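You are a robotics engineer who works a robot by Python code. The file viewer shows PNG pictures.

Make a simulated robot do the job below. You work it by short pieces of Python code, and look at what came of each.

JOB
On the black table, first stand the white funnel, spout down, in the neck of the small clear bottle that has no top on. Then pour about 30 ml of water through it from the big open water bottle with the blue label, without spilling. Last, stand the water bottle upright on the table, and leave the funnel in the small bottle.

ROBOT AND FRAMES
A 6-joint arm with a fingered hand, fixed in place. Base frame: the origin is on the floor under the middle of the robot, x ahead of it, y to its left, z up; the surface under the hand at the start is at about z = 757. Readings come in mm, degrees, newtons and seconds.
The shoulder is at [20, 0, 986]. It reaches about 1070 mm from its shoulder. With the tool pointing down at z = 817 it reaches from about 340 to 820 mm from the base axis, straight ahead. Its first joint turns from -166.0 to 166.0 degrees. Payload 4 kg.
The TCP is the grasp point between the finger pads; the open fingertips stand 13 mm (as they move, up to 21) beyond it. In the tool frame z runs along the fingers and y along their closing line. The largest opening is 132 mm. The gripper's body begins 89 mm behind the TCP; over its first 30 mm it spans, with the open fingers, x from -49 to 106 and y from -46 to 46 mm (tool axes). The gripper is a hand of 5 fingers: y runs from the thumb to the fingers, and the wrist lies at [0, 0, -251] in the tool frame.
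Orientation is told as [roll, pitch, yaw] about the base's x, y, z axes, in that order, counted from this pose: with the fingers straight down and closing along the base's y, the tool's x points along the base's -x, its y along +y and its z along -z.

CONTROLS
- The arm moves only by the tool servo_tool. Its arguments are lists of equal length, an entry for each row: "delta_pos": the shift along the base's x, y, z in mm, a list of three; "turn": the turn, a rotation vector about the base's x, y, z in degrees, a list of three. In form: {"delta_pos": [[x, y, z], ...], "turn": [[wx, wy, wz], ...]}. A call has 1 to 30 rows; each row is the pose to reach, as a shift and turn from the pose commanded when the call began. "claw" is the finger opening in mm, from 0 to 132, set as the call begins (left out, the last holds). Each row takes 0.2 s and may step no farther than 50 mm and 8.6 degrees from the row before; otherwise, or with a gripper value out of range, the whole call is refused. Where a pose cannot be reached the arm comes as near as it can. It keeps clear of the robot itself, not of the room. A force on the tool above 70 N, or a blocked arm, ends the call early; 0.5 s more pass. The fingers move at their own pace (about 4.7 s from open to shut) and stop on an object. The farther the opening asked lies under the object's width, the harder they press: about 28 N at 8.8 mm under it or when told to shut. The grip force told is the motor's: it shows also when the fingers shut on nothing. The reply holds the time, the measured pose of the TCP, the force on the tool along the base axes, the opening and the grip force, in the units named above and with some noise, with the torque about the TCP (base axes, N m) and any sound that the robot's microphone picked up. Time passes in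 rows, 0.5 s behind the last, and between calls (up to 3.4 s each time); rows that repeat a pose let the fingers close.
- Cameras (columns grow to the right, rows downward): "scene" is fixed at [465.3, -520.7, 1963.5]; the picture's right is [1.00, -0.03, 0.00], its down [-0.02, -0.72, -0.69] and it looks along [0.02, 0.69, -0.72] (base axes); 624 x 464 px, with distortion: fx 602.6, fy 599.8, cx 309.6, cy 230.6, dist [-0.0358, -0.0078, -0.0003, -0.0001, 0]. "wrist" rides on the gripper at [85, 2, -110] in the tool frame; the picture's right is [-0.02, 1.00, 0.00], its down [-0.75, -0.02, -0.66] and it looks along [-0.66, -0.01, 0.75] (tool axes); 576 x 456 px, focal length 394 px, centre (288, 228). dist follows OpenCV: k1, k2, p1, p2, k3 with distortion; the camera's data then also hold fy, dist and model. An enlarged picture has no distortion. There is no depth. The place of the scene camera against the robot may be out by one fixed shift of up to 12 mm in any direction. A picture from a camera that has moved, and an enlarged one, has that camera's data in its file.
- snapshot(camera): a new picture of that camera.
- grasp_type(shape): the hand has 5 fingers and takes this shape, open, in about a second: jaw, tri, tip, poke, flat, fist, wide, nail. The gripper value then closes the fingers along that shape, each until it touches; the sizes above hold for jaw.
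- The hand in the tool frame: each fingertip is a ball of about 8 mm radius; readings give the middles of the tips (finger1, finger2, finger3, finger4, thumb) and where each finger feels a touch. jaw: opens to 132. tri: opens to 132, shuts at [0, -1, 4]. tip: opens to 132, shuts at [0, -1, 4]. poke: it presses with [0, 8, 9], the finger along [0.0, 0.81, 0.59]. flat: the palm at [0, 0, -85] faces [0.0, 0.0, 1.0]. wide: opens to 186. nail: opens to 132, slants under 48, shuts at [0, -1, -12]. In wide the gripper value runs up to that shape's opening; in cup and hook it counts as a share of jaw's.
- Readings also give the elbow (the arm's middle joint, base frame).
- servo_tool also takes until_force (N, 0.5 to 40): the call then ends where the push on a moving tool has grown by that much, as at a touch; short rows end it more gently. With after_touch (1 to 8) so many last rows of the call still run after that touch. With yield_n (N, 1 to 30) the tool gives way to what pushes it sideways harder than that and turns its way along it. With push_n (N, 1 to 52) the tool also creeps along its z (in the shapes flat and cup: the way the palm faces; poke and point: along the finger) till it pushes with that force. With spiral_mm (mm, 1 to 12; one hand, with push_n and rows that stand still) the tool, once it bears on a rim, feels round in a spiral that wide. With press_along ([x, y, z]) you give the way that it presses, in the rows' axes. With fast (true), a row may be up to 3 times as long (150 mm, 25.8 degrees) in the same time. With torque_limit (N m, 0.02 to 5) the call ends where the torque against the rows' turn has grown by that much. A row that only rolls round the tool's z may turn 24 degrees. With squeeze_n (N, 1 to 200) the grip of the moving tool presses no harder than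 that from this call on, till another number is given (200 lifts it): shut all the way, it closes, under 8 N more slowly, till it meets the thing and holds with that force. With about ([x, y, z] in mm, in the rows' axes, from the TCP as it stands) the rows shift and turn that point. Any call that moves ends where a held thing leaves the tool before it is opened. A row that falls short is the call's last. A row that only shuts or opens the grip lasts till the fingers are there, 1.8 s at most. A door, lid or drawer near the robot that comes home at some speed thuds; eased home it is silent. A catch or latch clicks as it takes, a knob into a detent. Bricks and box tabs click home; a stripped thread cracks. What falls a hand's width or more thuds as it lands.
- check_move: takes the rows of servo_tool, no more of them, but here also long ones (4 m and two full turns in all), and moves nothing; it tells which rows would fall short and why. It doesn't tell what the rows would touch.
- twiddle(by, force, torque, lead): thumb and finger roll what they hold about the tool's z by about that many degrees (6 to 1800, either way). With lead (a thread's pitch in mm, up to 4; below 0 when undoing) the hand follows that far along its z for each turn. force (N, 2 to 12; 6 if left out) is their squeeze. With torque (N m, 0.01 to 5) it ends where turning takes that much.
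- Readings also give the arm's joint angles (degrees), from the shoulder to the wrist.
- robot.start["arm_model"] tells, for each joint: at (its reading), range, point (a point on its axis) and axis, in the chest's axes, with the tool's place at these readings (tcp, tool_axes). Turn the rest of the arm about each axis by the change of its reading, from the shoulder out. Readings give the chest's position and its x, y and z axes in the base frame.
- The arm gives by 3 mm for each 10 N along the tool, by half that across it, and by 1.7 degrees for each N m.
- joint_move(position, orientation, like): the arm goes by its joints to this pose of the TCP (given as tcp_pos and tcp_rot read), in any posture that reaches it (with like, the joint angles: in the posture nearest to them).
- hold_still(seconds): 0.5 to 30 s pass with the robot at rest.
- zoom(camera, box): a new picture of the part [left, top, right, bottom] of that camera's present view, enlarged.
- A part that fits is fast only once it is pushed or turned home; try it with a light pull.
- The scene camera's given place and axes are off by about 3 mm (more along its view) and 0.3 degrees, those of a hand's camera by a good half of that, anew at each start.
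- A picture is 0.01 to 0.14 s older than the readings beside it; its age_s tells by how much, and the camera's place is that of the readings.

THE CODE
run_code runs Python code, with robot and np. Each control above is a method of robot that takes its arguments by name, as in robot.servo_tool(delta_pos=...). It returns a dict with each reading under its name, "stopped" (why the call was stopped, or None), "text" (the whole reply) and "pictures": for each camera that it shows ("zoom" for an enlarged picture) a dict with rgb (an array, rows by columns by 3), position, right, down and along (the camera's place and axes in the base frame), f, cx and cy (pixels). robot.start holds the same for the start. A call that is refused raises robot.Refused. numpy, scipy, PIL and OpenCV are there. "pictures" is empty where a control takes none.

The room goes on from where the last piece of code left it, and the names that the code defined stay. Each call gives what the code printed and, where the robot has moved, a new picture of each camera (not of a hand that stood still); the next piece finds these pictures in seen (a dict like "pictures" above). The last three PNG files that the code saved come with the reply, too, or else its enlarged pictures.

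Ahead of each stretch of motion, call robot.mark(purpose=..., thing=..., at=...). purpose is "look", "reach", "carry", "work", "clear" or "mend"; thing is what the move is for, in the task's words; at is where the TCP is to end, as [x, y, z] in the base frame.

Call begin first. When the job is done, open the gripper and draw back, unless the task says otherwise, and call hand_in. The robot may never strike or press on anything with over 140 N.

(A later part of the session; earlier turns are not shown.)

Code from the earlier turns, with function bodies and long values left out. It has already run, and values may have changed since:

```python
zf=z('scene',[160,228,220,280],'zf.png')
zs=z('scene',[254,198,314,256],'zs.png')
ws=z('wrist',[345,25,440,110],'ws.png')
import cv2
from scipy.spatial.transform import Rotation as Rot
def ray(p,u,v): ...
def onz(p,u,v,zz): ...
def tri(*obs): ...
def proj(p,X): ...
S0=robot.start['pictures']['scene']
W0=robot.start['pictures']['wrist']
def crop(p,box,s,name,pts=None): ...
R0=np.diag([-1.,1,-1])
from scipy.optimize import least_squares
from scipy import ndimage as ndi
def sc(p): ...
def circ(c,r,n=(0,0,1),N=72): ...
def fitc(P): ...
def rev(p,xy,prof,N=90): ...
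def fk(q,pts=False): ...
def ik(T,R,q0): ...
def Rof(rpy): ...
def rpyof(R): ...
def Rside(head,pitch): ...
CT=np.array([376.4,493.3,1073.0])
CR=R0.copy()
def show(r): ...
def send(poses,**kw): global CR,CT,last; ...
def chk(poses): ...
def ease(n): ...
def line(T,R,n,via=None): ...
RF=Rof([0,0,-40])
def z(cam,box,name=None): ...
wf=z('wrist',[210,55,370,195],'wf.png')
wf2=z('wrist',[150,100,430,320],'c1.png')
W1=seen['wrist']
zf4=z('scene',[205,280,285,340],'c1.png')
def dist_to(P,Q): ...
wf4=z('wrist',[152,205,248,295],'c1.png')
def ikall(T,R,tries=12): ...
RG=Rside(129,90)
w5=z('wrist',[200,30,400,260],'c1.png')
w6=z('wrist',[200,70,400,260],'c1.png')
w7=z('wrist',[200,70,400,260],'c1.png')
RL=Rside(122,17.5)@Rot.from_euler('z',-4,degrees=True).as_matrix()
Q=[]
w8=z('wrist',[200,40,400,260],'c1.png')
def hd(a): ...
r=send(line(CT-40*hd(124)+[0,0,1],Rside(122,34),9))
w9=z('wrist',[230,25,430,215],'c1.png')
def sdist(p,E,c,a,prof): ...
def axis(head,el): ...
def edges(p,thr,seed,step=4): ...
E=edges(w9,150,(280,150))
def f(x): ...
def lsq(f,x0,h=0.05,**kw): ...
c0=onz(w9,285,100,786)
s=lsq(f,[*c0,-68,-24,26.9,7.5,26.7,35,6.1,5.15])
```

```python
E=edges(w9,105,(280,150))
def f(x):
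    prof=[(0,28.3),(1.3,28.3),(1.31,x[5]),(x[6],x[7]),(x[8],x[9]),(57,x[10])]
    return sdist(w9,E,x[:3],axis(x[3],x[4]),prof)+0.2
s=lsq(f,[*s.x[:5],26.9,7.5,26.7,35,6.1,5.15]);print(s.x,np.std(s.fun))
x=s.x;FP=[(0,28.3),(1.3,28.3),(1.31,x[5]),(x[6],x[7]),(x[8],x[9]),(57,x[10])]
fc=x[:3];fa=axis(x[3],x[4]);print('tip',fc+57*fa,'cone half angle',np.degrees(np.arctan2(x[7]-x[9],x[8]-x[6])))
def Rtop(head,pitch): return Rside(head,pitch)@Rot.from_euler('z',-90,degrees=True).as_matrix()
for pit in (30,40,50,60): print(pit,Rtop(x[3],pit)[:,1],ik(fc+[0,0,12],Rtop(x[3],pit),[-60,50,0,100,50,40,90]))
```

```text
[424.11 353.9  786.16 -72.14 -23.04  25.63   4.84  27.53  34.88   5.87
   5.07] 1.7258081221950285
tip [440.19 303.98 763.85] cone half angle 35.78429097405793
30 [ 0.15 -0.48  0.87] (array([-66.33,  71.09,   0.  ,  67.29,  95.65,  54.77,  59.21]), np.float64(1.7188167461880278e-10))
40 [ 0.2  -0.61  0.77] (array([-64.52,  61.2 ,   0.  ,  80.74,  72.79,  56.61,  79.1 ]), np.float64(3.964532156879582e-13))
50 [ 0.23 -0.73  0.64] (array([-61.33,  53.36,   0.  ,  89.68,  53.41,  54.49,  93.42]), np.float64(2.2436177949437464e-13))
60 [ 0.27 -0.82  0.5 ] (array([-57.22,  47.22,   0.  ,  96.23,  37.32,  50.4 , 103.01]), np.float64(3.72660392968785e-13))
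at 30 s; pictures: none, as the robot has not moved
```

```python
FP=[(0,28.3),(1.3,28.3),(1.31,27.1),(7.0,26.9),(35,5.9),(57,5.1)]
def f(x): return sdist(w9,E,x[:3],axis(x[3],x[4]),FP)+0.2
s=lsq(f,x[:5]);print(s.x,np.std(s.fun));x=s.x
fc=x[:3];fa=axis(x[3],x[4]);print('tip',fc+57*fa)
def ovl(p,c,a,prof=None): return np.vstack([proj(p,circ(c+h*a,r,a,N=60)) for h,r in (prof or [FP[0],FP[3],FP[4],FP[5]])])
crop(w9,(100,20,470,440),2,'c1.png',[(ovl(w9,fc,fa),(255,0,0)),(E,(0,0,255))])
def pinch(fc,head,el):
    a=axis(head,el);up=axis(head,el+90);R=Rtop(head,-el+27)
    return fc+13.5*a+8.8*up+10.5*R[:,1]-2.7*R[:,2],R
GT,GR=pinch(fc,x[3],x[4]);print(GT)
pre=GT-52*GR[:,2]
P=line(pre,GR,24,via=[CT+[0,0,110],pre+[0,0,70]])
q=np.array(last['joint angles'])
for t,R in P:
    q,e=ik(t,R,q);print(t.round(0),q.round(0),min((t+R@p)[2] for p in np.array([[35,102,-12],[-35,102,-12],[0,-25,4],[12,24,6],[-12,24,6]])).round(0))
print(chk(P))
```

```text
[423.92 354.65 785.74 -72.33 -23.8 ] 2.039449962481936
tip [439.75 304.95 762.75]
[430.7  333.37 797.08]
[444. 287. 803.] [ -4.  54.   0. 106. -62.  34.   4.] 781.0
[444. 287. 808.] [ -4.  52.   0. 107. -60.  33.   4.] 786.0
[444. 287. 815.] [ -4.  50.   0. 109. -58.  31.   5.] 793.0
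[444. 288. 824.] [ -5.  47.   0. 112. -56.  29.   7.] 802.0
[444. 290. 834.] [ -6.  43.   0. 115. -52.  26.  10.] 813.0
[443. 292. 845.] [ -7.  39.   0. 118. -48.  23.  13.] 826.0
[442. 295. 855.] [-10.  35.   0. 120. -43.  19.  18.] 839.0
[440. 300. 865.] [-13.  31.   0. 123. -38.  16.  25.] 852.0
[439. 305. 873.] [-17.  27.   0. 124. -31.  14.  32.] 862.0
[437. 312. 880.] [-23.  24.   0. 125. -23.  13.  41.] 870.0
[435. 319. 884.] [-29.  22.   0. 125. -14.  13.  50.] 876.0
[433. 326. 887.] [-35.  22.   0. 124.  -5.  15.  59.] 880.0
[430. 333. 887.] [-41.  22.   0. 122.   3.  18.  68.] 880.0
[428. 340. 886.] [-47.  24.   0. 119.  12.  23.  75.] 877.0
[426. 346. 883.] [-51.  27.   0. 116.  19.  28.  81.] 872.0
[425. 352. 878.] [-55.  30.   0. 112.  25.  33.  85.] 865.0
[423. 356. 872.] [-57.  33.   0. 108.  31.  38.  88.] 858.0
[422. 360. 865.] [-59.  37.   0. 103.  37.  43.  90.] 850.0
[422. 362. 858.] [-60.  40.   0.  99.  42.  47.  91.] 842.0
[421. 363. 852.] [-61.  44.   0.  96.  47.  51.  91.] 835.0
[421. 364. 846.] [-62.  47.   0.  92.  51.  54.  90.] 828.0
[421. 365. 841.] [-62.  49.   0.  90.  55.  56.  89.] 823.0
[421. 365. 838.] [-62.  50.   0.  88.  57.  58.  88.] 820.0
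[421. 365. 837.] [-62.  51.   0.  87.  58.  58.  88.] 818.0
every row is in reach
fingertips at the last pose, as now bent (base frame): [[475.0, 308.0, 913.0], [438.0, 348.0, 849.0], [416.0, 341.0, 847.0], [409.0, 287.0, 913.0], [415.0, 382.0, 819.0]]
at 30 s; pictures: scene, wrist, c1.png
```

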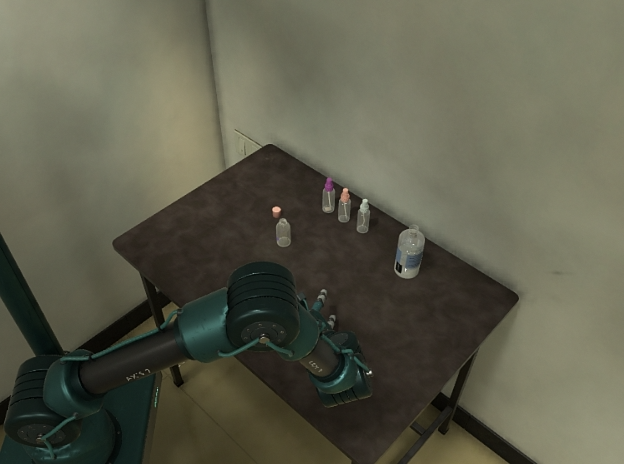

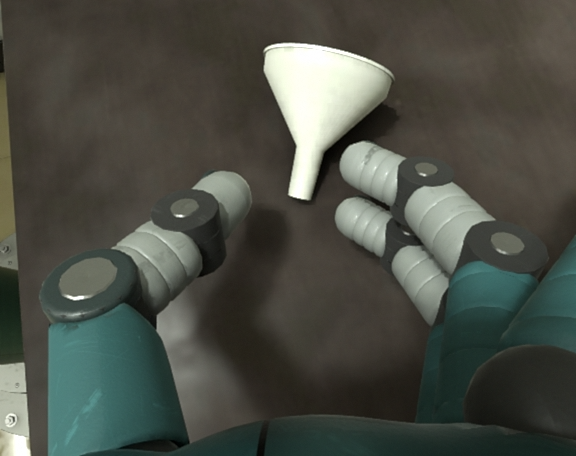

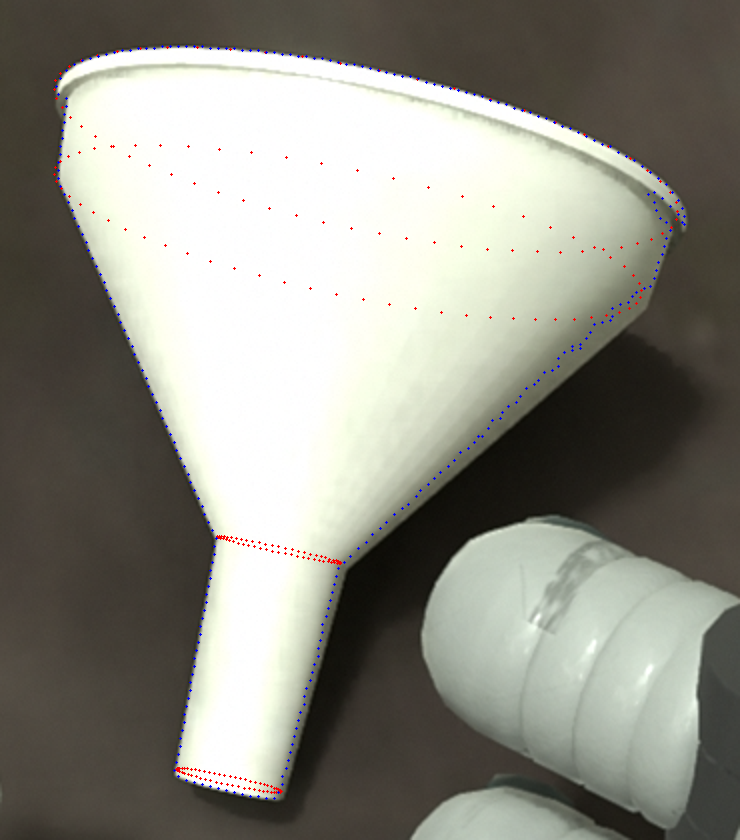

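```python
robot.mark(purpose='mend',thing='white funnel',at=GT.tolist())
r=send(P,claw=18);show(r)
w10=z('wrist',[170,30,390,240],'c1.png');z10=z('scene',[245,280,335,350],'c2.png')
```

```text
clock: 35.3
tcp_pos: [420.4, 365.8, 837.1]
tcp_rot: [38.9, 0.0, -162.2]
wrist_force: [-0.2, 0.3, 1.0]
torque: [0.0, 0.0, -0.01]
grip_width: 17.9
grasp_force: 0.1
shape: tip
fingertips: [[34.9, 102.3, -11.9], [12.4, 15.6, 4.6], [-12.5, 17.6, 5.2], [-35.3, 103.3, -12.0], [0.0, -18.6, 2.4]]
joint angles: [-62.2, 50.7, 0.0, 87.3, 57.7, 57.9, 88.3]
elbow: [195.4, 334.0, 1240.9]
joints allow a turn about the tool's z of: [80.0, -260.0]
chest position: [0.2, 0.1, 985.9]
chest axes: [[1.0, 0.0, 0.0], [0.0, 1.0, 0.0], [0.0, 0.0, 1.0]]
at 35 s; pictures: scene, wrist, c1.png, c2.png
```

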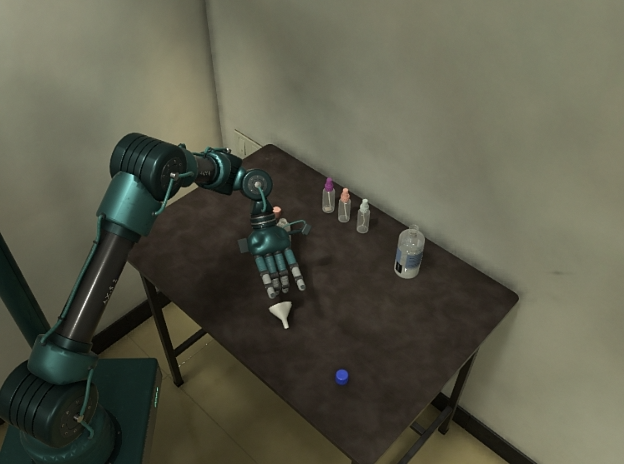

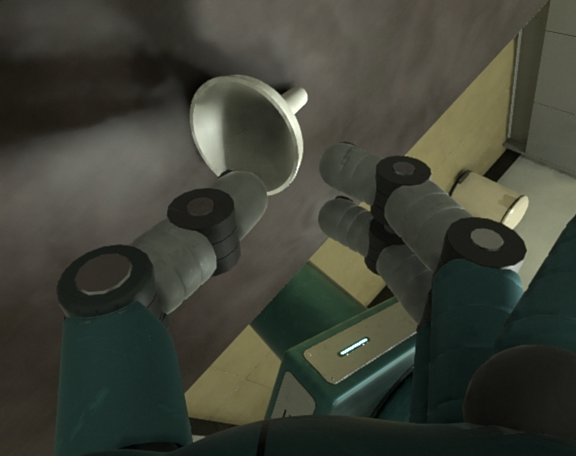

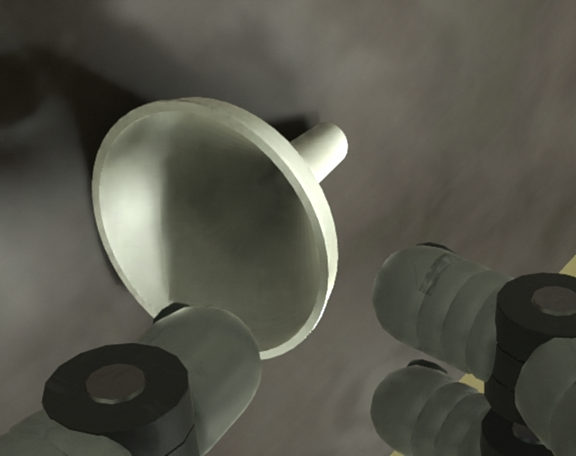

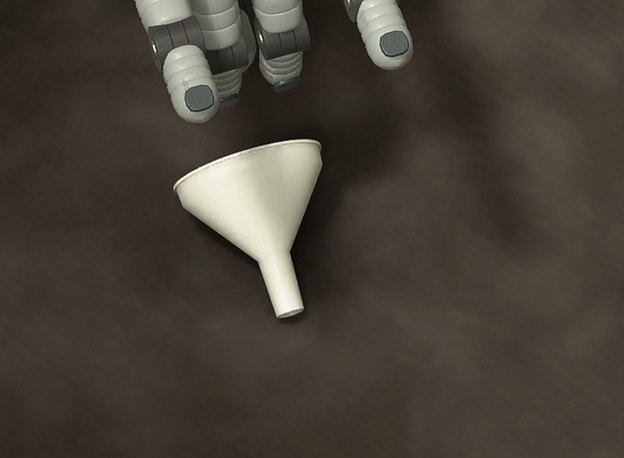

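```python
Es=edges(z10,95,(260,200),3)
Ew=np.array([(93,190),(100,146),(125,113),(160,100),(200,98),(240,108),(280,136),(325,195),(337,250),(331,298),(310,335),(280,354),(108,255),(135,300),(347,140),(335,123),(310,129),(335,166)],float)
def f(x): return np.r_[sdist(sc(z10),Es,x[:3],axis(x[3],x[4]),FP)*0.5,sdist(w10,Ew,x[:3],axis(x[3],x[4]),FP)]
s=lsq(f,x[:5]);print(s.x,np.std(s.fun),s.fun[-18:]);x=s.x
fc=x[:3];fa=axis(x[3],x[4]);print('tip',fc+57*fa)
crop(w10,(70,70,370,380),3,'c1.png',[(ovl(w10,fc,fa),(255,0,0))])
GT2,GR2=pinch(fc,x[3],x[4]);print(GT2,GT,CT-last['tcp_pos'])
```

```text
[422.82 350.86 786.65 -73.67 -23.42] 1.3947771404819316 [-0.46  3.2   6.73  5.62  4.31  4.37  2.31  2.89  0.27  1.28 -0.65 -4.46
 -2.14 -2.1   3.51  8.11  6.15 -4.3 ]
tip [437.53 300.67 763.99]
[429.08 329.5  798.13] [430.7  333.37 797.08] [ 0.32 -1.11  0.27]
at 35 s; pictures: c1.png
```

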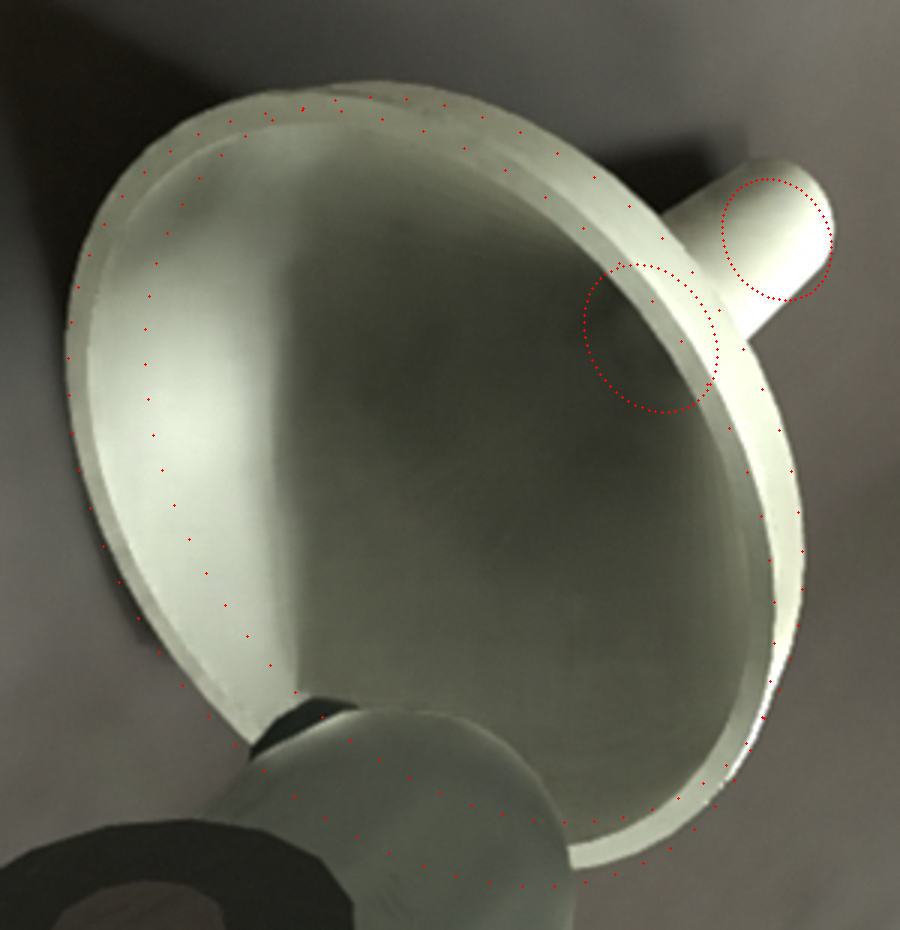

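```python
def adj(p,v):
    B=np.c_[p['right'],p['down'],p['along']];Q=B@Rot.from_rotvec(np.radians(v[3:6])).as_matrix()
    q=dict(p);q['position']=np.array(p['position'])+B@v[:3];q['right'],q['down'],q['along']=Q.T;return q
def refine(p,c,a,prof,N=70,w=9,mask=None,minstep=6):
    # silhouette points of the model, snapped to the strongest bright-to-dark step along the normal
    img=np.zeros(p['rgb'].shape[:2],np.uint8)
    C=[proj(p,circ(c+h*a,r,a,N=64)) for h,r in prof]
    for A,B in zip(C,C[1:]): cv2.fillConvexPoly(img,cv2.convexHull(np.round(np.vstack([A,B])*16).astype(np.int32)),1,shift=4)
    cs,_=cv2.findContours(img,cv2.RETR_EXTERNAL,cv2.CHAIN_APPROX_NONE);c_=max(cs,key=len)[:,0,:].astype(float)
    sm=ndi.gaussian_filter(img.astype(float),3);gy,gx=np.gradient(sm)
    g=np.log(ndi.gaussian_filter(p['rgb'].astype(float).mean(2),0.7)+30)*100;out=[]
    for u,v in c_[::max(1,len(c_)//N)]:
        if mask and not mask(u,v): continue
        n=-np.array([gx[int(v),int(u)],gy[int(v),int(u)]]);n/=np.linalg.norm(n)+1e-9
        t=np.arange(-w,w,0.25);I=ndi.map_coordinates(g,[v+t*n[1],u+t*n[0]],order=1);d=-np.gradient(I,0.25);d=ndi.gaussian_filter1d(d,2)
        k=d.argmax()
        if d[k]>minstep: out.append((u+t[k]*n[0],v+t[k]*n[1]))
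    return np.array(out)
UP=np.array([0,0,1.])
A0=(np.array([188.7,511.9,814]),-UP);B0=(np.array([334.3,349,757.]),UP);C0=(np.array([423.6,352,785.5]),axis(-73,-23.4))
views=[(zf,'s',0,None),(wf,'w',0,None),(zf4,'s',1,None),(wf4,'w',1,None),(w5,'w',1,lambda u,v:v<205),(w6,'w',1,lambda u,v:v<170),(z10,'s',2,None),(w9,'w',2,None),(w10,'w',2,lambda u,v:v<290 or u>275)]
poses=[A0,B0,C0];EE=[]
for p,k,i,mk in views:
    c,a=poses[i]
    if p is w9: c=np.array([424.1,354.4,785.7]);a=axis(-72.3,-23.8)
    if p is z10: c,a=fc,fa
    EE.append(refine(sc(p) if k=='s' else p,c,a,FP,N=40,mask=mk,w=6 if k=='s' else 10))
print([len(e) for e in EE])
def unpack(x):
    return x[:6],x[6:12],x[12],[(np.array([x[13],x[14],x[12]+x[22]]),-UP),(np.array([x[15],x[16],x[12]]),UP),(x[17:20],axis(x[20],x[21]))],[(0,x[23]),(1.3,x[23]),(1.31,x[24]),(x[25],x[24]-0.2),(x[26],x[27]),(x[22],x[28])]
def f(x):
    vs,vw,tz,ps,prof=unpack(x);res=[]
    for (p,k,i,mk),e in zip(views,EE):
        q=adj(p,vs if k=='s' else vw);c,a=ps[i]
        res.append(sdist(q,e,c,a,prof)*np.linalg.norm(c-q['position'])/p['f']/0.35)
    for (a,b),X in (((( 302.8,177.2),(319,341.4)),[x[29],x[30],x[31]]),(((309.9,346.6),(229.7,171.3)),[x[29],x[30],tz+x[32]])):
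        res.append((proj(adj(zs,vs),X)[0]-a)/3/0.2);res.append((proj(adj(ws,vw),X)[0]-b)/5/0.2)
    c,a=ps[2];ce=np.cos(np.radians(x[21]))
    res.append([(c[2]-x[23]*ce-tz)/1.0,(c[2]+x[22]*a[2]-x[28]*ce-tz)/1.0,(tz-757)/1.0,(x[32]-0.5)/1])
    res.append(vs/[7,7,7,.3,.3,.3]);res.append(vw/[1.5,1.5,2.5,.2,.2,.2])
    return np.concatenate(res)
x0=np.r_[2,9,0,0,0,0,np.zeros(6),757,188.7,511.9,334.3,349,423.6,352,785.5,-73,-23.4,57,28.4,27.1,7,35,5.9,5.1,431,587.4,841.3,1]
s=lsq(f,x0,h=0.01,max_nfev=15);X=s.x;print(X,np.std(s.fun))
k=0
for e in EE: print(np.sqrt(np.median(s.fun[k:k+len(e)]**2))*0.35);k+=len(e)
print(s.fun[k:])
```

```text
[43, 41, 42, 42, 28, 19, 42, 42, 34]
[ -2.59   4.62  -5.4   -0.16   0.12  -0.36  -2.84   1.61   1.44   0.23
  -0.14  -0.08 757.36 187.09 508.95 332.73 346.53 421.6  352.64 783.74
 -72.77 -23.48  57.45  28.45  27.02   7.49  35.23   6.31   5.22 429.52
 581.91 846.28   5.88] 0.8345287796597195
0.09087782484403517
0.15656406019772579
0.19250385204989856
0.19013856584170877
0.08876905530114108
0.5431090818065015
0.08582450959836194
0.1845047684125563
0.05428134923653259
[ 1.22 -0.32  0.5  -0.37 -0.14  0.08 -1.41  0.35  0.28 -1.31  0.36  5.38
 -0.37  0.66 -0.77 -0.52  0.39 -1.21 -1.89  1.07  0.58  1.13 -0.71 -0.42]
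at 35 s; pictures: none, as the robot has not moved
```

```python
def ball(p,c,r):
    d=c-p['position'];return proj(p,circ(c,r,d,N=60))
def tipsW(r): return np.array(r['tcp_pos'])+np.array(r['fingertips'])@Rof(r['tcp_rot']).T
tw=tipsW(last)
Rm=Rof(last['tcp_rot']);print(Rm.T@(w10['position']-last['tcp_pos']))
crop(w10,(120,200,520,456),3,'c1.png',[(np.vstack([ball(w10,tw[i],rr) for i,rr in((1,8),(2,8),(4,9.5))]),(255,0,0)),(np.vstack([ball(adj(w10,X[6:12]),tw[i],rr) for i,rr in((1,8),(2,8),(4,9.5))]),(0,255,0))])
```

```text
[  84.18    2.64 -108.25]
at 35 s; pictures: c1.png
```

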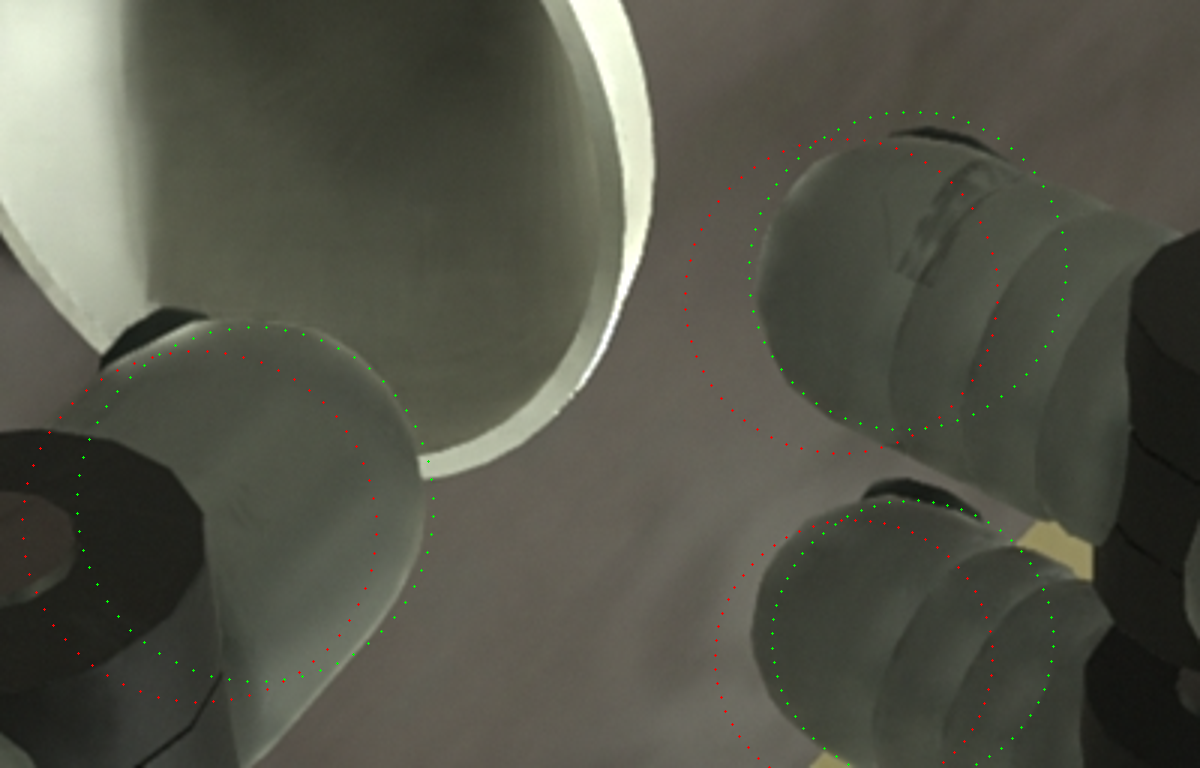

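```python
D=[(W0,[376.1,493.4,1072.7],[-0.1,0,0]),(wf,[188.2,511.8,867.7],[-0.1,0,-39.8]),(wf2,[189,512,816.2],[-0.1,0,-39.7]),(wf4,[257.5,531.6,935.5],[-0.1,0,-39.7]),(w5,[330.8,348.3,848.6],[0,.3,-51]),(w6,[331.6,345.3,804.6],[0,.3,-51]),(w8,[421,321.3,805.7],[12.5,72.1,-45.1]),(w9,[442.8,287.6,801],[-.2,56.1,-58.3]),(w10,last['tcp_pos'],last['tcp_rot'])]
A=[];b=[]
for p,t,e in D:
    R=Rof(e);A.append(np.c_[R,np.eye(3)]);b.append(p['position']-np.array(t))
    print(R.T@b[-1],Rot.from_matrix(R.T@np.c_[p['right'],p['down'],p['along']]).as_rotvec(degrees=True))
sol=np.linalg.lstsq(np.vstack(A),np.concatenate(b),rcond=None);print(sol[0],np.sqrt(sol[1]/21))
```

```text
[  83.5    -0.89 -110.  ] [-32.17 -32.61  86.95]
[  83.52    1.95 -107.9 ] [-32.   -32.64  86.85]
[  84.81    0.36 -109.9 ] [-31.93 -32.63  86.89]
[  84.71    1.49 -108.9 ] [-31.99 -32.61  86.92]
[  83.87    1.06 -108.16] [-32.03 -32.68  86.89]
[  85.17    1.21 -109.46] [-31.93 -32.69  86.97]
[  83.57    1.67 -109.52] [-31.81 -32.68  86.82]
[  85.04    3.58 -109.95] [-32.09 -32.68  86.78]
[  84.18    2.64 -108.25] [-31.87 -32.59  87.03]
[  84.84    1.62 -108.99    0.43   -0.78    0.01] [0.94]
at 35 s; pictures: none, as the robot has not moved
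```

```python
print(w6['position'],w7['position'],W1['position'],wf4['position'],w10['position'],[z('wrist',[170,30,390,240])['position'] for i in range(2)])
CAMP=np.array([84.6,1.6,-109.1]);CAMR=Rot.from_rotvec([-31.97,-32.65,86.91],degrees=True).as_matrix()
def fromtcp(p,t,e):
    R=Rof(e);q=dict(p);q['position']=np.array(t)+R@CAMP;q['right'],q['down'],q['along']=(R@CAMR).T;return q
TT={id(p):(t,e) for p,t,e in D}
views0=views;ws0=ws
views=[(fromtcp(p,*TT[id(p)]) if k=='w' else p,k,i,mk) for p,k,i,mk in views0]
ws=fromtcp(ws0,*D[0][1:])
s=lsq(f,X,h=0.01,max_nfev=15);X2=s.x;print(X2,np.std(s.fun),s.cost)
k=0
for e in EE: print(np.sqrt(np.median(s.fun[k:k+len(e)]**2))*0.35);k+=len(e)
print(s.fun[k:])
```

```text
[279.3 411.8 914.5] [279.2 411.8 914.8] [ 193.4  587.  1044.4] [ 193.4  587.  1044.4] [480.4 454.3 923. ] [array([480.4, 454.3, 923. ]), array([480.4, 454.3, 923. ])]
[  8.65  12.21   5.8    0.12  -0.31  -0.24  -0.59   0.57   2.52   0.12
  -0.16  -0.05 757.41 187.96 510.64 334.17 348.22 422.03 352.04 785.16
 -72.83 -23.48  56.41  28.39  27.11   7.01  34.65   6.18   5.29 429.05
 585.99 841.97   1.9 ] 0.7189148797910012 64.8343001365363
0.1037706216338297
0.07030956219452794
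0.10879579336851217
0.10951948748318552
0.456914989530026
0.46185957426166296
0.10812487541448064
0.1083788761135237
0.03093435281127721
[-0.53 -0.56 -0.   -1.14  0.86  0.76  0.08  1.    1.71  0.42  0.41  1.4
  1.24  1.74  0.83  0.39 -1.04 -0.79 -0.39  0.38  1.01  0.61 -0.82 -0.25]
at 35 s; pictures: 060_zoom.png, 061_zoom.png
```

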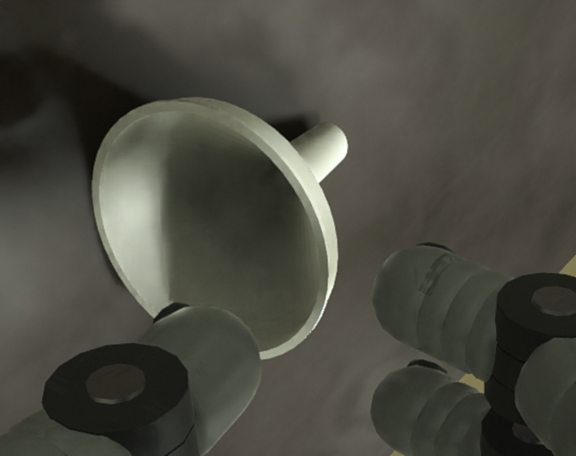

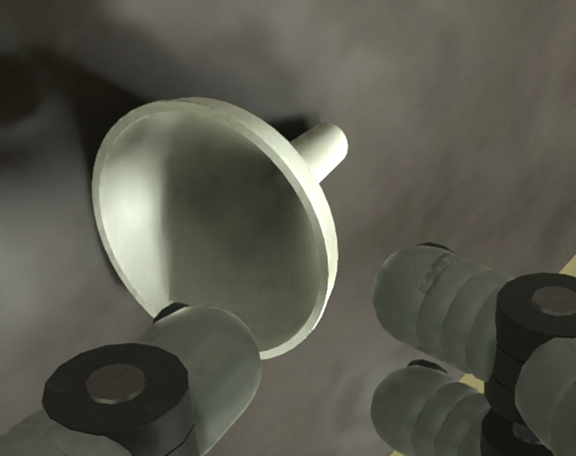

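```python
for p,t,R in [(W0,[376.4,493.3,1073.0],R0),(wf,[189,511.5,868],RF),(wf2,[188.9,511.9,815.7],RF),(w5,[331.74,346.52,848],RG),(w6,[332.04,346.02,805.3],RG),(w8,Q[-1][0],RL),(w10,CT,CR)]:
    Rc=np.c_[p['right'],p['down'],p['along']]@CAMR.T
    print(Rc.T@(p['position']-np.array(t)),Rot.from_matrix(Rc@R.T).as_rotvec(degrees=True))
```

```text
[  83.61   -0.48 -109.84] [ 0.06 -0.1   0.  ]
[  84.29    1.75 -107.63] [-0.08  0.05  0.26]
[  84.86    0.5  -110.36] [-0.07  0.1   0.32]
[  85.73    1.5  -108.85] [0.19 0.14 0.01]
[  84.89    0.24 -108.75] [ 0.22  0.21 -0.08]
[  84.79    1.39 -108.05] [ 0.08  0.05 -0.06]
[  84.43    1.45 -108.59] [ 0.33 -0.05  0.13]
at 35 s; pictures: none, as the robot has not moved
```

```python
GT,GR=pinch(np.array([422,352.2,784.8]),-72.8,-23.5)
robot.mark(purpose='mend',thing='white funnel',at=GT.tolist())
r=send(line(GT,GR,8));print(GT);show(r)
w11=z('wrist',[170,70,390,280],'c1.png');z11=z('scene',[245,280,335,350],'c2.png')
```

```text
[428.59 330.92 796.25]
clock: 37.2
tcp_pos: [428.5, 330.9, 795.4]
tcp_rot: [39.4, 0.1, -162.9]
wrist_force: [0.4, -1.4, -0.2]
torque: [-0.01, 0.0, 0.0]
grip_width: 17.9
grasp_force: 0.1
shape: tip
fingertips: [[34.9, 102.3, -11.9], [12.4, 15.6, 4.6], [-12.5, 17.6, 5.2], [-35.3, 103.3, -12.0], [0.0, -18.6, 2.4]]
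joint angles: [-59.4, 51.6, 0.0, 93.9, 50.0, 52.2, 96.4]
elbow: [214.0, 327.7, 1238.3]
joints allow a turn about the tool's z of: [70.0, -260.0]
chest position: [0.2, 0.1, 985.9]
chest axes: [[1.0, 0.0, 0.0], [0.0, 1.0, 0.0], [0.0, 0.0, 1.0]]
at 37 s; pictures: scene, wrist, c1.png, c2.png
```

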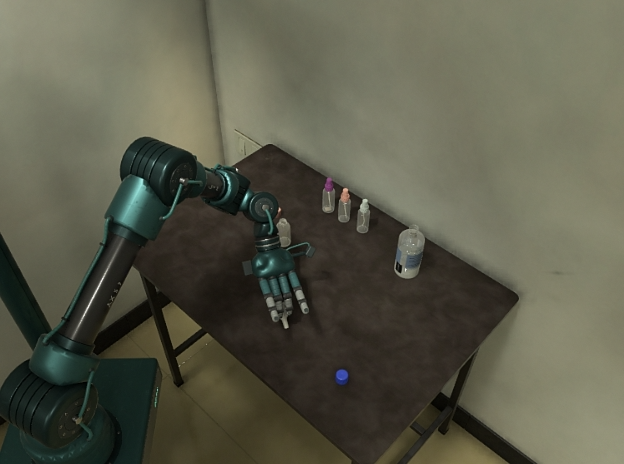

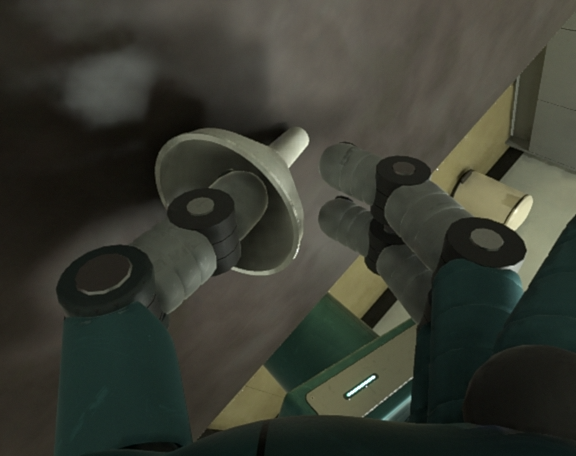

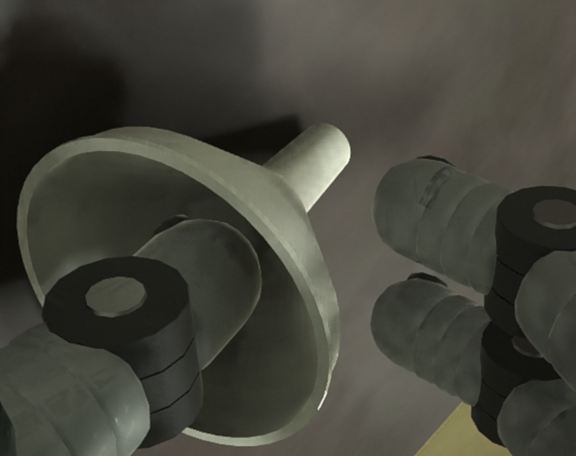

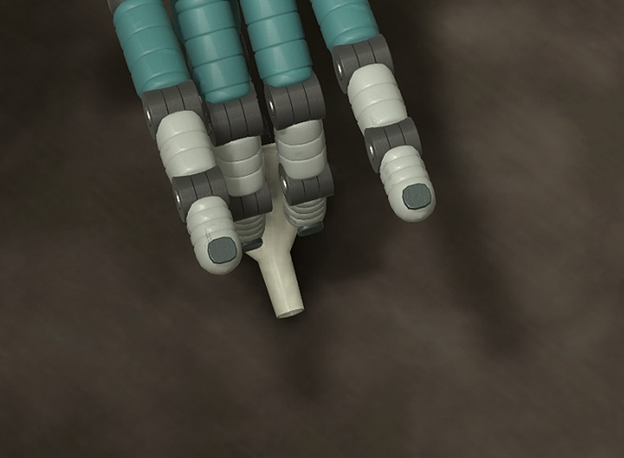

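```python
r=send([(CT,CR)]*4,claw=0,squeeze_n=3.5);show(r)
w12=z('wrist',[130,90,370,290],'c1.png');z12=z('scene',[245,280,335,350],'c2.png')
```

```text
clock: 39.1
tcp_pos: [428.5, 331.0, 795.5]
tcp_rot: [39.4, 0.0, -162.9]
wrist_force: [-1.0, 0.4, 0.0]
mean force: [0.13, -0.03, 0.11]
torque: [0.0, 0.03, 0.02]
grip_width: 0.0
grasp_force: 3.2
shape: tip
fingertips: [[35.1, 93.4, -4.6], [12.0, 4.9, 5.2], [-12.1, 4.7, 5.3], [-35.3, 89.8, -2.8], [0.1, -8.9, 3.1]]
touch: [-, [9.6, -1.4, 3.7], [-9.0, -0.3, 4.4], -, [-0.2, -0.6, 4.2]]
joint angles: [-59.4, 51.5, 0.0, 93.9, 50.0, 52.2, 96.4]
elbow: [214.0, 327.7, 1238.3]
joints allow a turn about the tool's z of: [70.0, -260.0]
chest position: [0.2, 0.1, 985.9]
chest axes: [[1.0, 0.0, 0.0], [0.0, 1.0, 0.0], [0.0, 0.0, 1.0]]
at 39 s; pictures: scene, wrist, c1.png, c2.png
```

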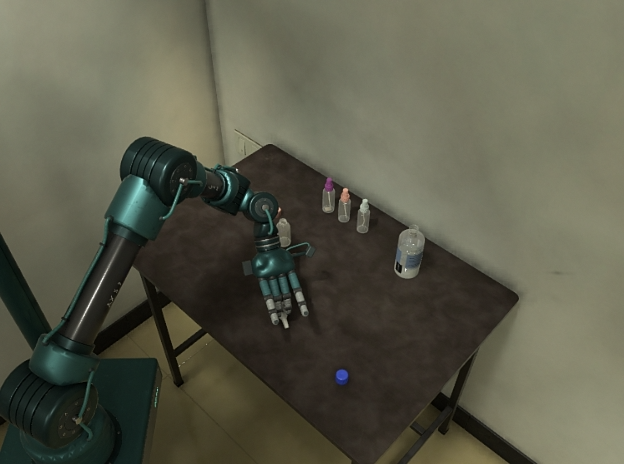

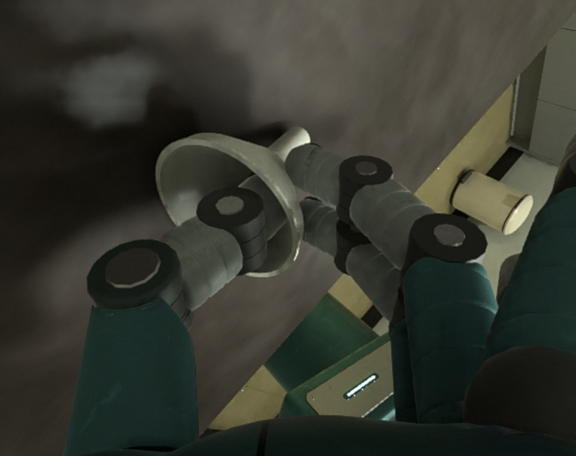

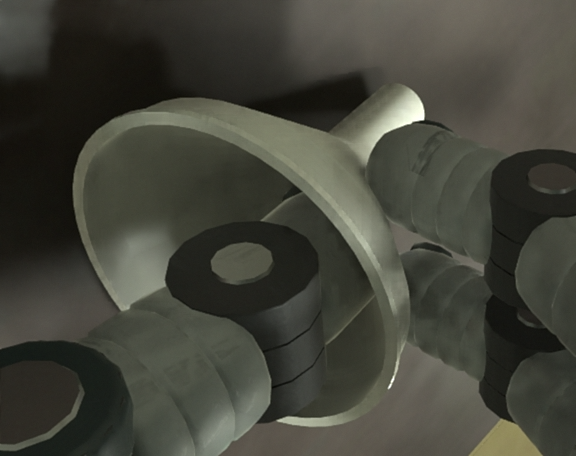

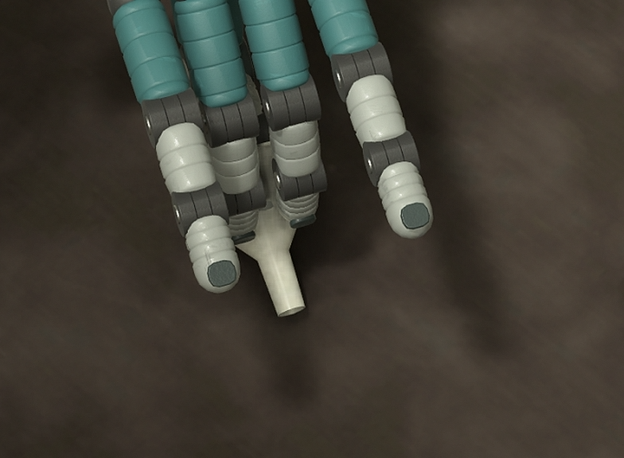

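```python
RU=Rtop(-15,117)
print(ikall([446,583,900],RU,4),ikall([446,583,860],RU,4))
robot.mark(purpose='carry',thing='white funnel',at=[446,583,862])
P=line([442,470,850],RU,17,via=[CT+[0,10,45]])
print(min((t+R@p)[2] for t,R in P for p in np.array([[35,95,-4],[-35,95,-4]])))
r=send(P);show(r)
w13=z('wrist',[130,90,370,290],'c1.png')
u,v=proj(sc(S0),CT)[0];z13=z('scene',[int(u)-48,int(v)-35,int(u)+42,int(v)+35],'c2.png')
```

```text
[] []
810.4349286214965
clock: 43.0
tcp_pos: [442.7, 468.6, 849.0]
tcp_rot: [-26.9, 0.2, -105.2]
wrist_force: [-0.5, 0.3, 0.1]
torque: [0.03, 0.0, 0.02]
grip_width: 0.0
grasp_force: 3.6
shape: tip
fingertips: [[34.7, 90.2, -2.9], [12.0, 4.9, 5.2], [-12.1, 4.7, 5.3], [-34.6, 89.0, -1.5], [0.1, -8.9, 3.1]]
touch: [-, [9.1, -0.5, 4.0], [-9.1, -0.9, 4.2], -, [0.4, -1.3, 3.3]]
joint angles: [-33.8, 54.9, 0.0, 67.8, -55.7, 65.4, 98.8]
elbow: [348.3, 220.6, 1213.9]
joints allow a turn about the tool's z of: [70.0, -270.0]
chest position: [0.2, 0.1, 985.9]
chest axes: [[1.0, 0.0, 0.0], [0.0, 1.0, 0.0], [0.0, 0.0, 1.0]]
at 43 s; pictures: scene, wrist, c1.png, c2.png
```

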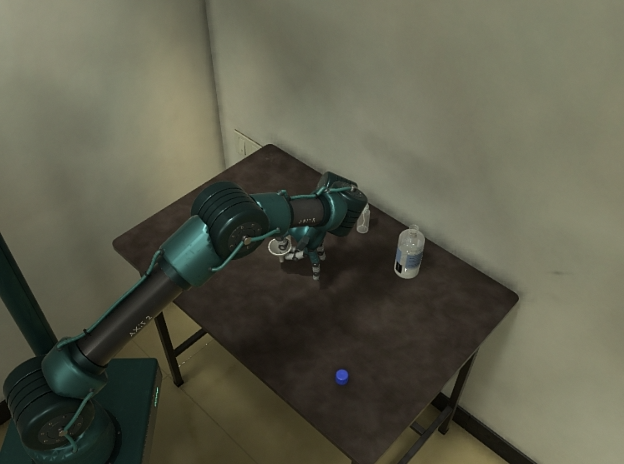

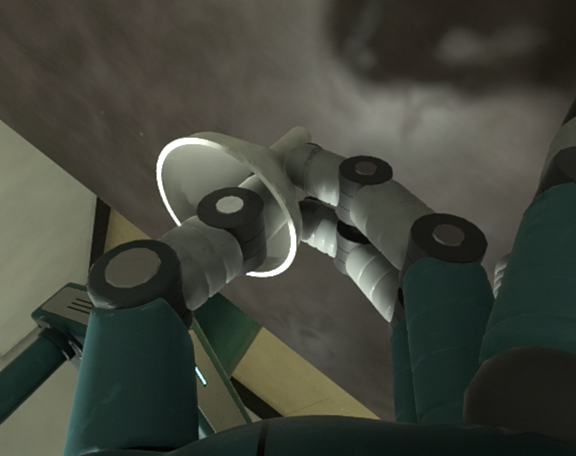

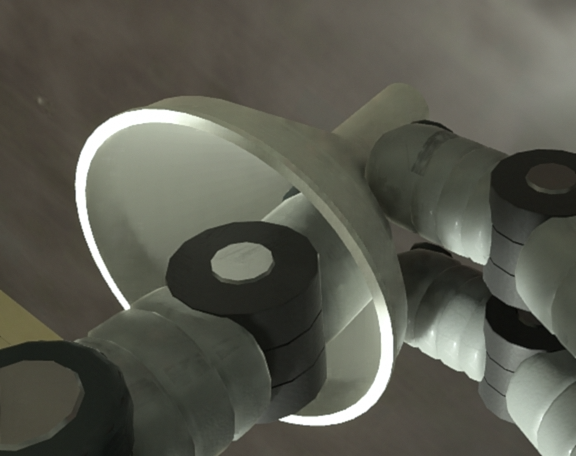

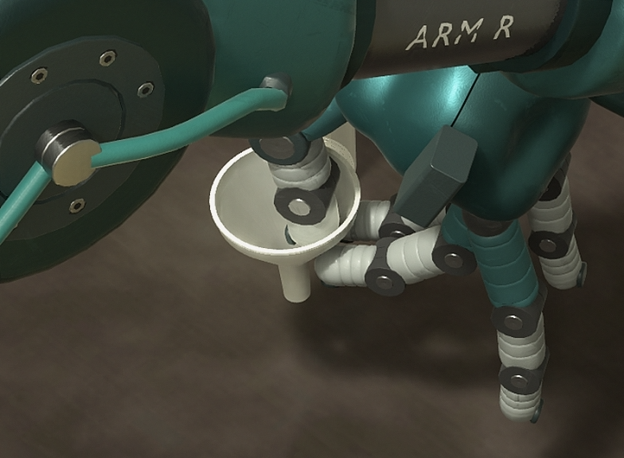

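```python
VS=X2[:6];VW=X2[6:12]
def sc(p): return adj(p,VS)
def pose_now(p=None):
    t=(CT*2+np.array(last['tcp_pos']))/3;R=Rof(last['tcp_rot'])
    if p is not None: t=(t*3+(p['position']-R@CAMP))/4
    return t,R
def wc(p):
    t,R=pose_now(p);q=dict(p);q['position']=t+R@CAMP;q['right'],q['down'],q['along']=(R@CAMR).T;return adj(q,VW)
FP=[(0,28.4),(1.3,28.4),(1.31,27.1),(7.1,26.9),(34.8,6.2),(56.6,5.25)]
def vax(a,b): v=np.array([np.tan(np.radians(a)),np.tan(np.radians(b)),-1]);return v/np.linalg.norm(v)
W=wc(w13);S=sc(z13)
c=onz(S,285,198,871)
Ew=refine(W,c,-UP,FP,N=70,w=12,minstep=3,mask=lambda u,v:(v<290 and u<330) or (v<115) or (v>380 and u>290))
Es=refine(S,c,-UP,FP,N=70,w=6,minstep=4,mask=lambda u,v:(u<300 and v>160) or (v>285))
def f(x): return np.r_[sdist(S,Es,x[:3],vax(x[3],x[4]),FP)/2.7,sdist(W,Ew,x[:3],vax(x[3],x[4]),FP)/7]/0.3
s=lsq(f,[*c,0,0]);print(s.x,np.std(s.fun)*.3,len(Ew),len(Es))
t,R=pose_now(w13);fcT=R.T@(s.x[:3]-t);faT=R.T@vax(*s.x[3:]);print(fcT,faT,fcT+56.6*faT)
crop(w13,(60,60,460,440),2,'c1.png',[(ovl(W,s.x[:3],vax(*s.x[3:])),(255,0,0)),(Ew,(0,0,255))])
def seg(a,b,c_,d):
    s_=np.linspace(0,1,80)[:,None];A=a+(b-a)*s_;B=c_+(d-c_)*np.linspace(0,1,300)[:,None]
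    return np.linalg.norm(A[:,None]-B,axis=2).min()
M=np.array([429.3,586,842])
for head in (-25,-35,-45,-60,-130,-150,-170,170):
    R=Rtop(head,117)
    for dz in (12,-22):
        T=M+[0,0,dz]-R@(fcT+56.6*faT)
        q,e=ik(T,R,[-45,55,0,60,-40 if -80<head<0 else 10,60,100]);_,_,J=fk(q,True)
        print(head,T.round(0),q.round(0),round(e,1),'LOS fore',seg(J[3],J[5],M,S0['position']).round(0),'hand',seg(J[5],T+R@[0,0,-60],M,S0['position']).round(0),'cam',seg(T+R@[100,0,-118],T+R@[0,0,-118],M,S0['position']).round(0))
```

```text
[423.67 468.75 871.5    2.64   1.25] 0.5512637648939328 7 31
[ -5.38 -25.76 -11.27] [0.03 0.49 0.87] [-3.71  1.77 38.15]
-25 [445. 583. 889.] [-39.  64.   0.  41. -77.  65. 138.] 22.2 LOS fore 47.0 hand 71.0 cam 108.0
-25 [445. 583. 855.] [-39.  67.   0.  40. -75.  65. 136.] 15.2 LOS fore 32.0 hand 53.0 cam 89.0
-35 [444. 580. 889.] [-38.  65.   0.  39. -77.  63. 147.] 3.5 LOS fore 41.0 hand 65.0 cam 98.0
-35 [444. 580. 855.] [-39.  63.   0.  49. -64.  61. 132.] 0.0 LOS fore 43.0 hand 48.0 cam 80.0
-45 [443. 577. 889.] [-39.  55.   0.  61. -53.  56. 131.] 0.0 LOS fore 72.0 hand 59.0 cam 88.0
-45 [443. 577. 855.] [-40.  56.   0.  64. -48.  53. 125.] 0.0 LOS fore 62.0 hand 41.0 cam 70.0
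-60 [440. 574. 889.] [-40.  48.   0.  75. -39.  45. 132.] 0.0 LOS fore 87.0 hand 51.0 cam 74.0
-60 [440. 574. 855.] [-41.  50.   0.  76. -37.  42. 128.] 0.0 LOS fore 71.0 hand 31.0 cam 54.0
-130 [422. 572. 889.] [-56.  36.   0.  98.   3.  19. 185.] 0.0 LOS fore 146.0 hand 53.0 cam 34.0
-130 [422. 572. 855.] [-56.  39.   0.  99.   3.  15. 185.] 0.0 LOS fore 127.0 hand 34.0 cam 14.0
-150 [418. 575. 889.] [-62.  37.   0.  95.  15.  23. 203.] 0.0 LOS fore 183.0 hand 65.0 cam 22.0
-150 [418. 575. 855.] [-62.  40.   0.  96.  15.  20. 204.] 0.0 LOS fore 165.0 hand 47.0 cam 14.0
-170 [414. 580. 889.] [-67.  41.   0.  88.  27.  32. 219.] 0.0 LOS fore 216.0 hand 76.0 cam 60.0
-170 [414. 580. 855.] [-67.  44.   0.  89.  26.  29. 220.] 0.0 LOS fore 198.0 hand 58.0 cam 54.0
170 [413. 585. 889.] [-70.  47.   0.  77.  39.  44. 229.] 0.0 LOS fore 243.0 hand 86.0 cam 100.0
170 [413. 585. 855.] [-69.  49.   0.  78.  36.  41. 232.] 0.0 LOS fore 223.0 hand 66.0 cam 91.0
at 43 s; pictures: c1.png
```

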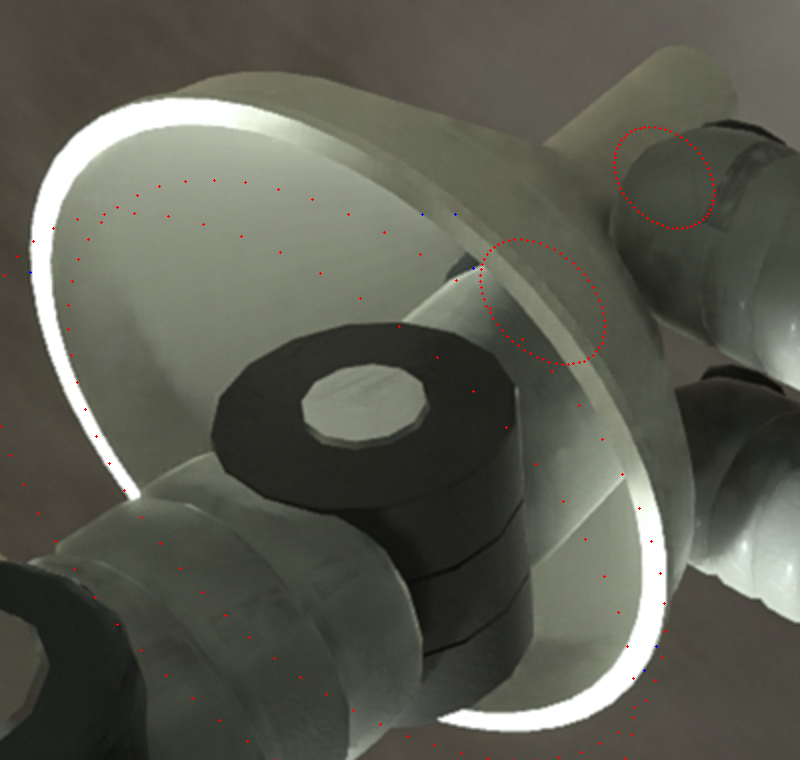

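```python
Ew=np.array([(31,250),(40,190),(75,137),(130,104),(255,72),(330,82),(45,335),(85,425),(125,490),(693,500),(685,420),(660,650),(620,706),(540,732),(470,725),(580,117),(640,65),(680,46),(720,63),(737,100),(480,128)],float)/2+60-0.25
c=t+R@np.array([0,-24.5,-5.3])
Es=refine(S,onz(S,285.5,198,866),-UP,FP,N=70,w=6,minstep=4,mask=lambda u,v:(u<300 and v>160) or (v>285))
s=lsq(f,[*c,0,0]);print(s.x,np.std(s.fun)*.3,len(Ew),len(Es),s.fun[-21:]*.3)
fcT=R0.T@np.zeros(3);t,R=pose_now(w13);fcT=R.T@(s.x[:3]-t);faT=R.T@vax(*s.x[3:]);print(fcT,faT,fcT+56.6*faT)
s2=lsq(lambda x:sdist(W,Ew,x[:3],vax(x[3],x[4]),FP),s.x);print('wrist only',s2.x,R.T@(s2.x[:3]+56.6*vax(*s2.x[3:])-t))
crop(w13,(60,60,460,440),2,'c1.png',[(ovl(W,s.x[:3],vax(*s.x[3:])),(255,0,0)),(Ew,(0,0,255))])
crop(z13,(190,120,400,320),4,'c2.png',[(ovl(S,s.x[:3],vax(*s.x[3:])),(255,0,0)),(Es,(0,0,255))])
```

```text
[423.77 473.74 865.22   2.4    1.55] 0.5475290897255017 21 32 [-1.14 -0.99 -0.7  -0.49 -0.11  0.09 -1.16 -1.17 -0.99  0.38  0.75  0.6
  0.71  0.   -0.55 -0.81 -0.64 -0.02  0.63  0.67 -0.  ]
[ -0.56 -24.    -5.11] [0.03 0.48 0.88] [ 1.34  3.26 44.45]
wrist only [423.89 473.1  864.16   2.99   1.5 ] [ 0.86  4.5  44.99]
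at 43 s; pictures: c1.png, c2.png
```

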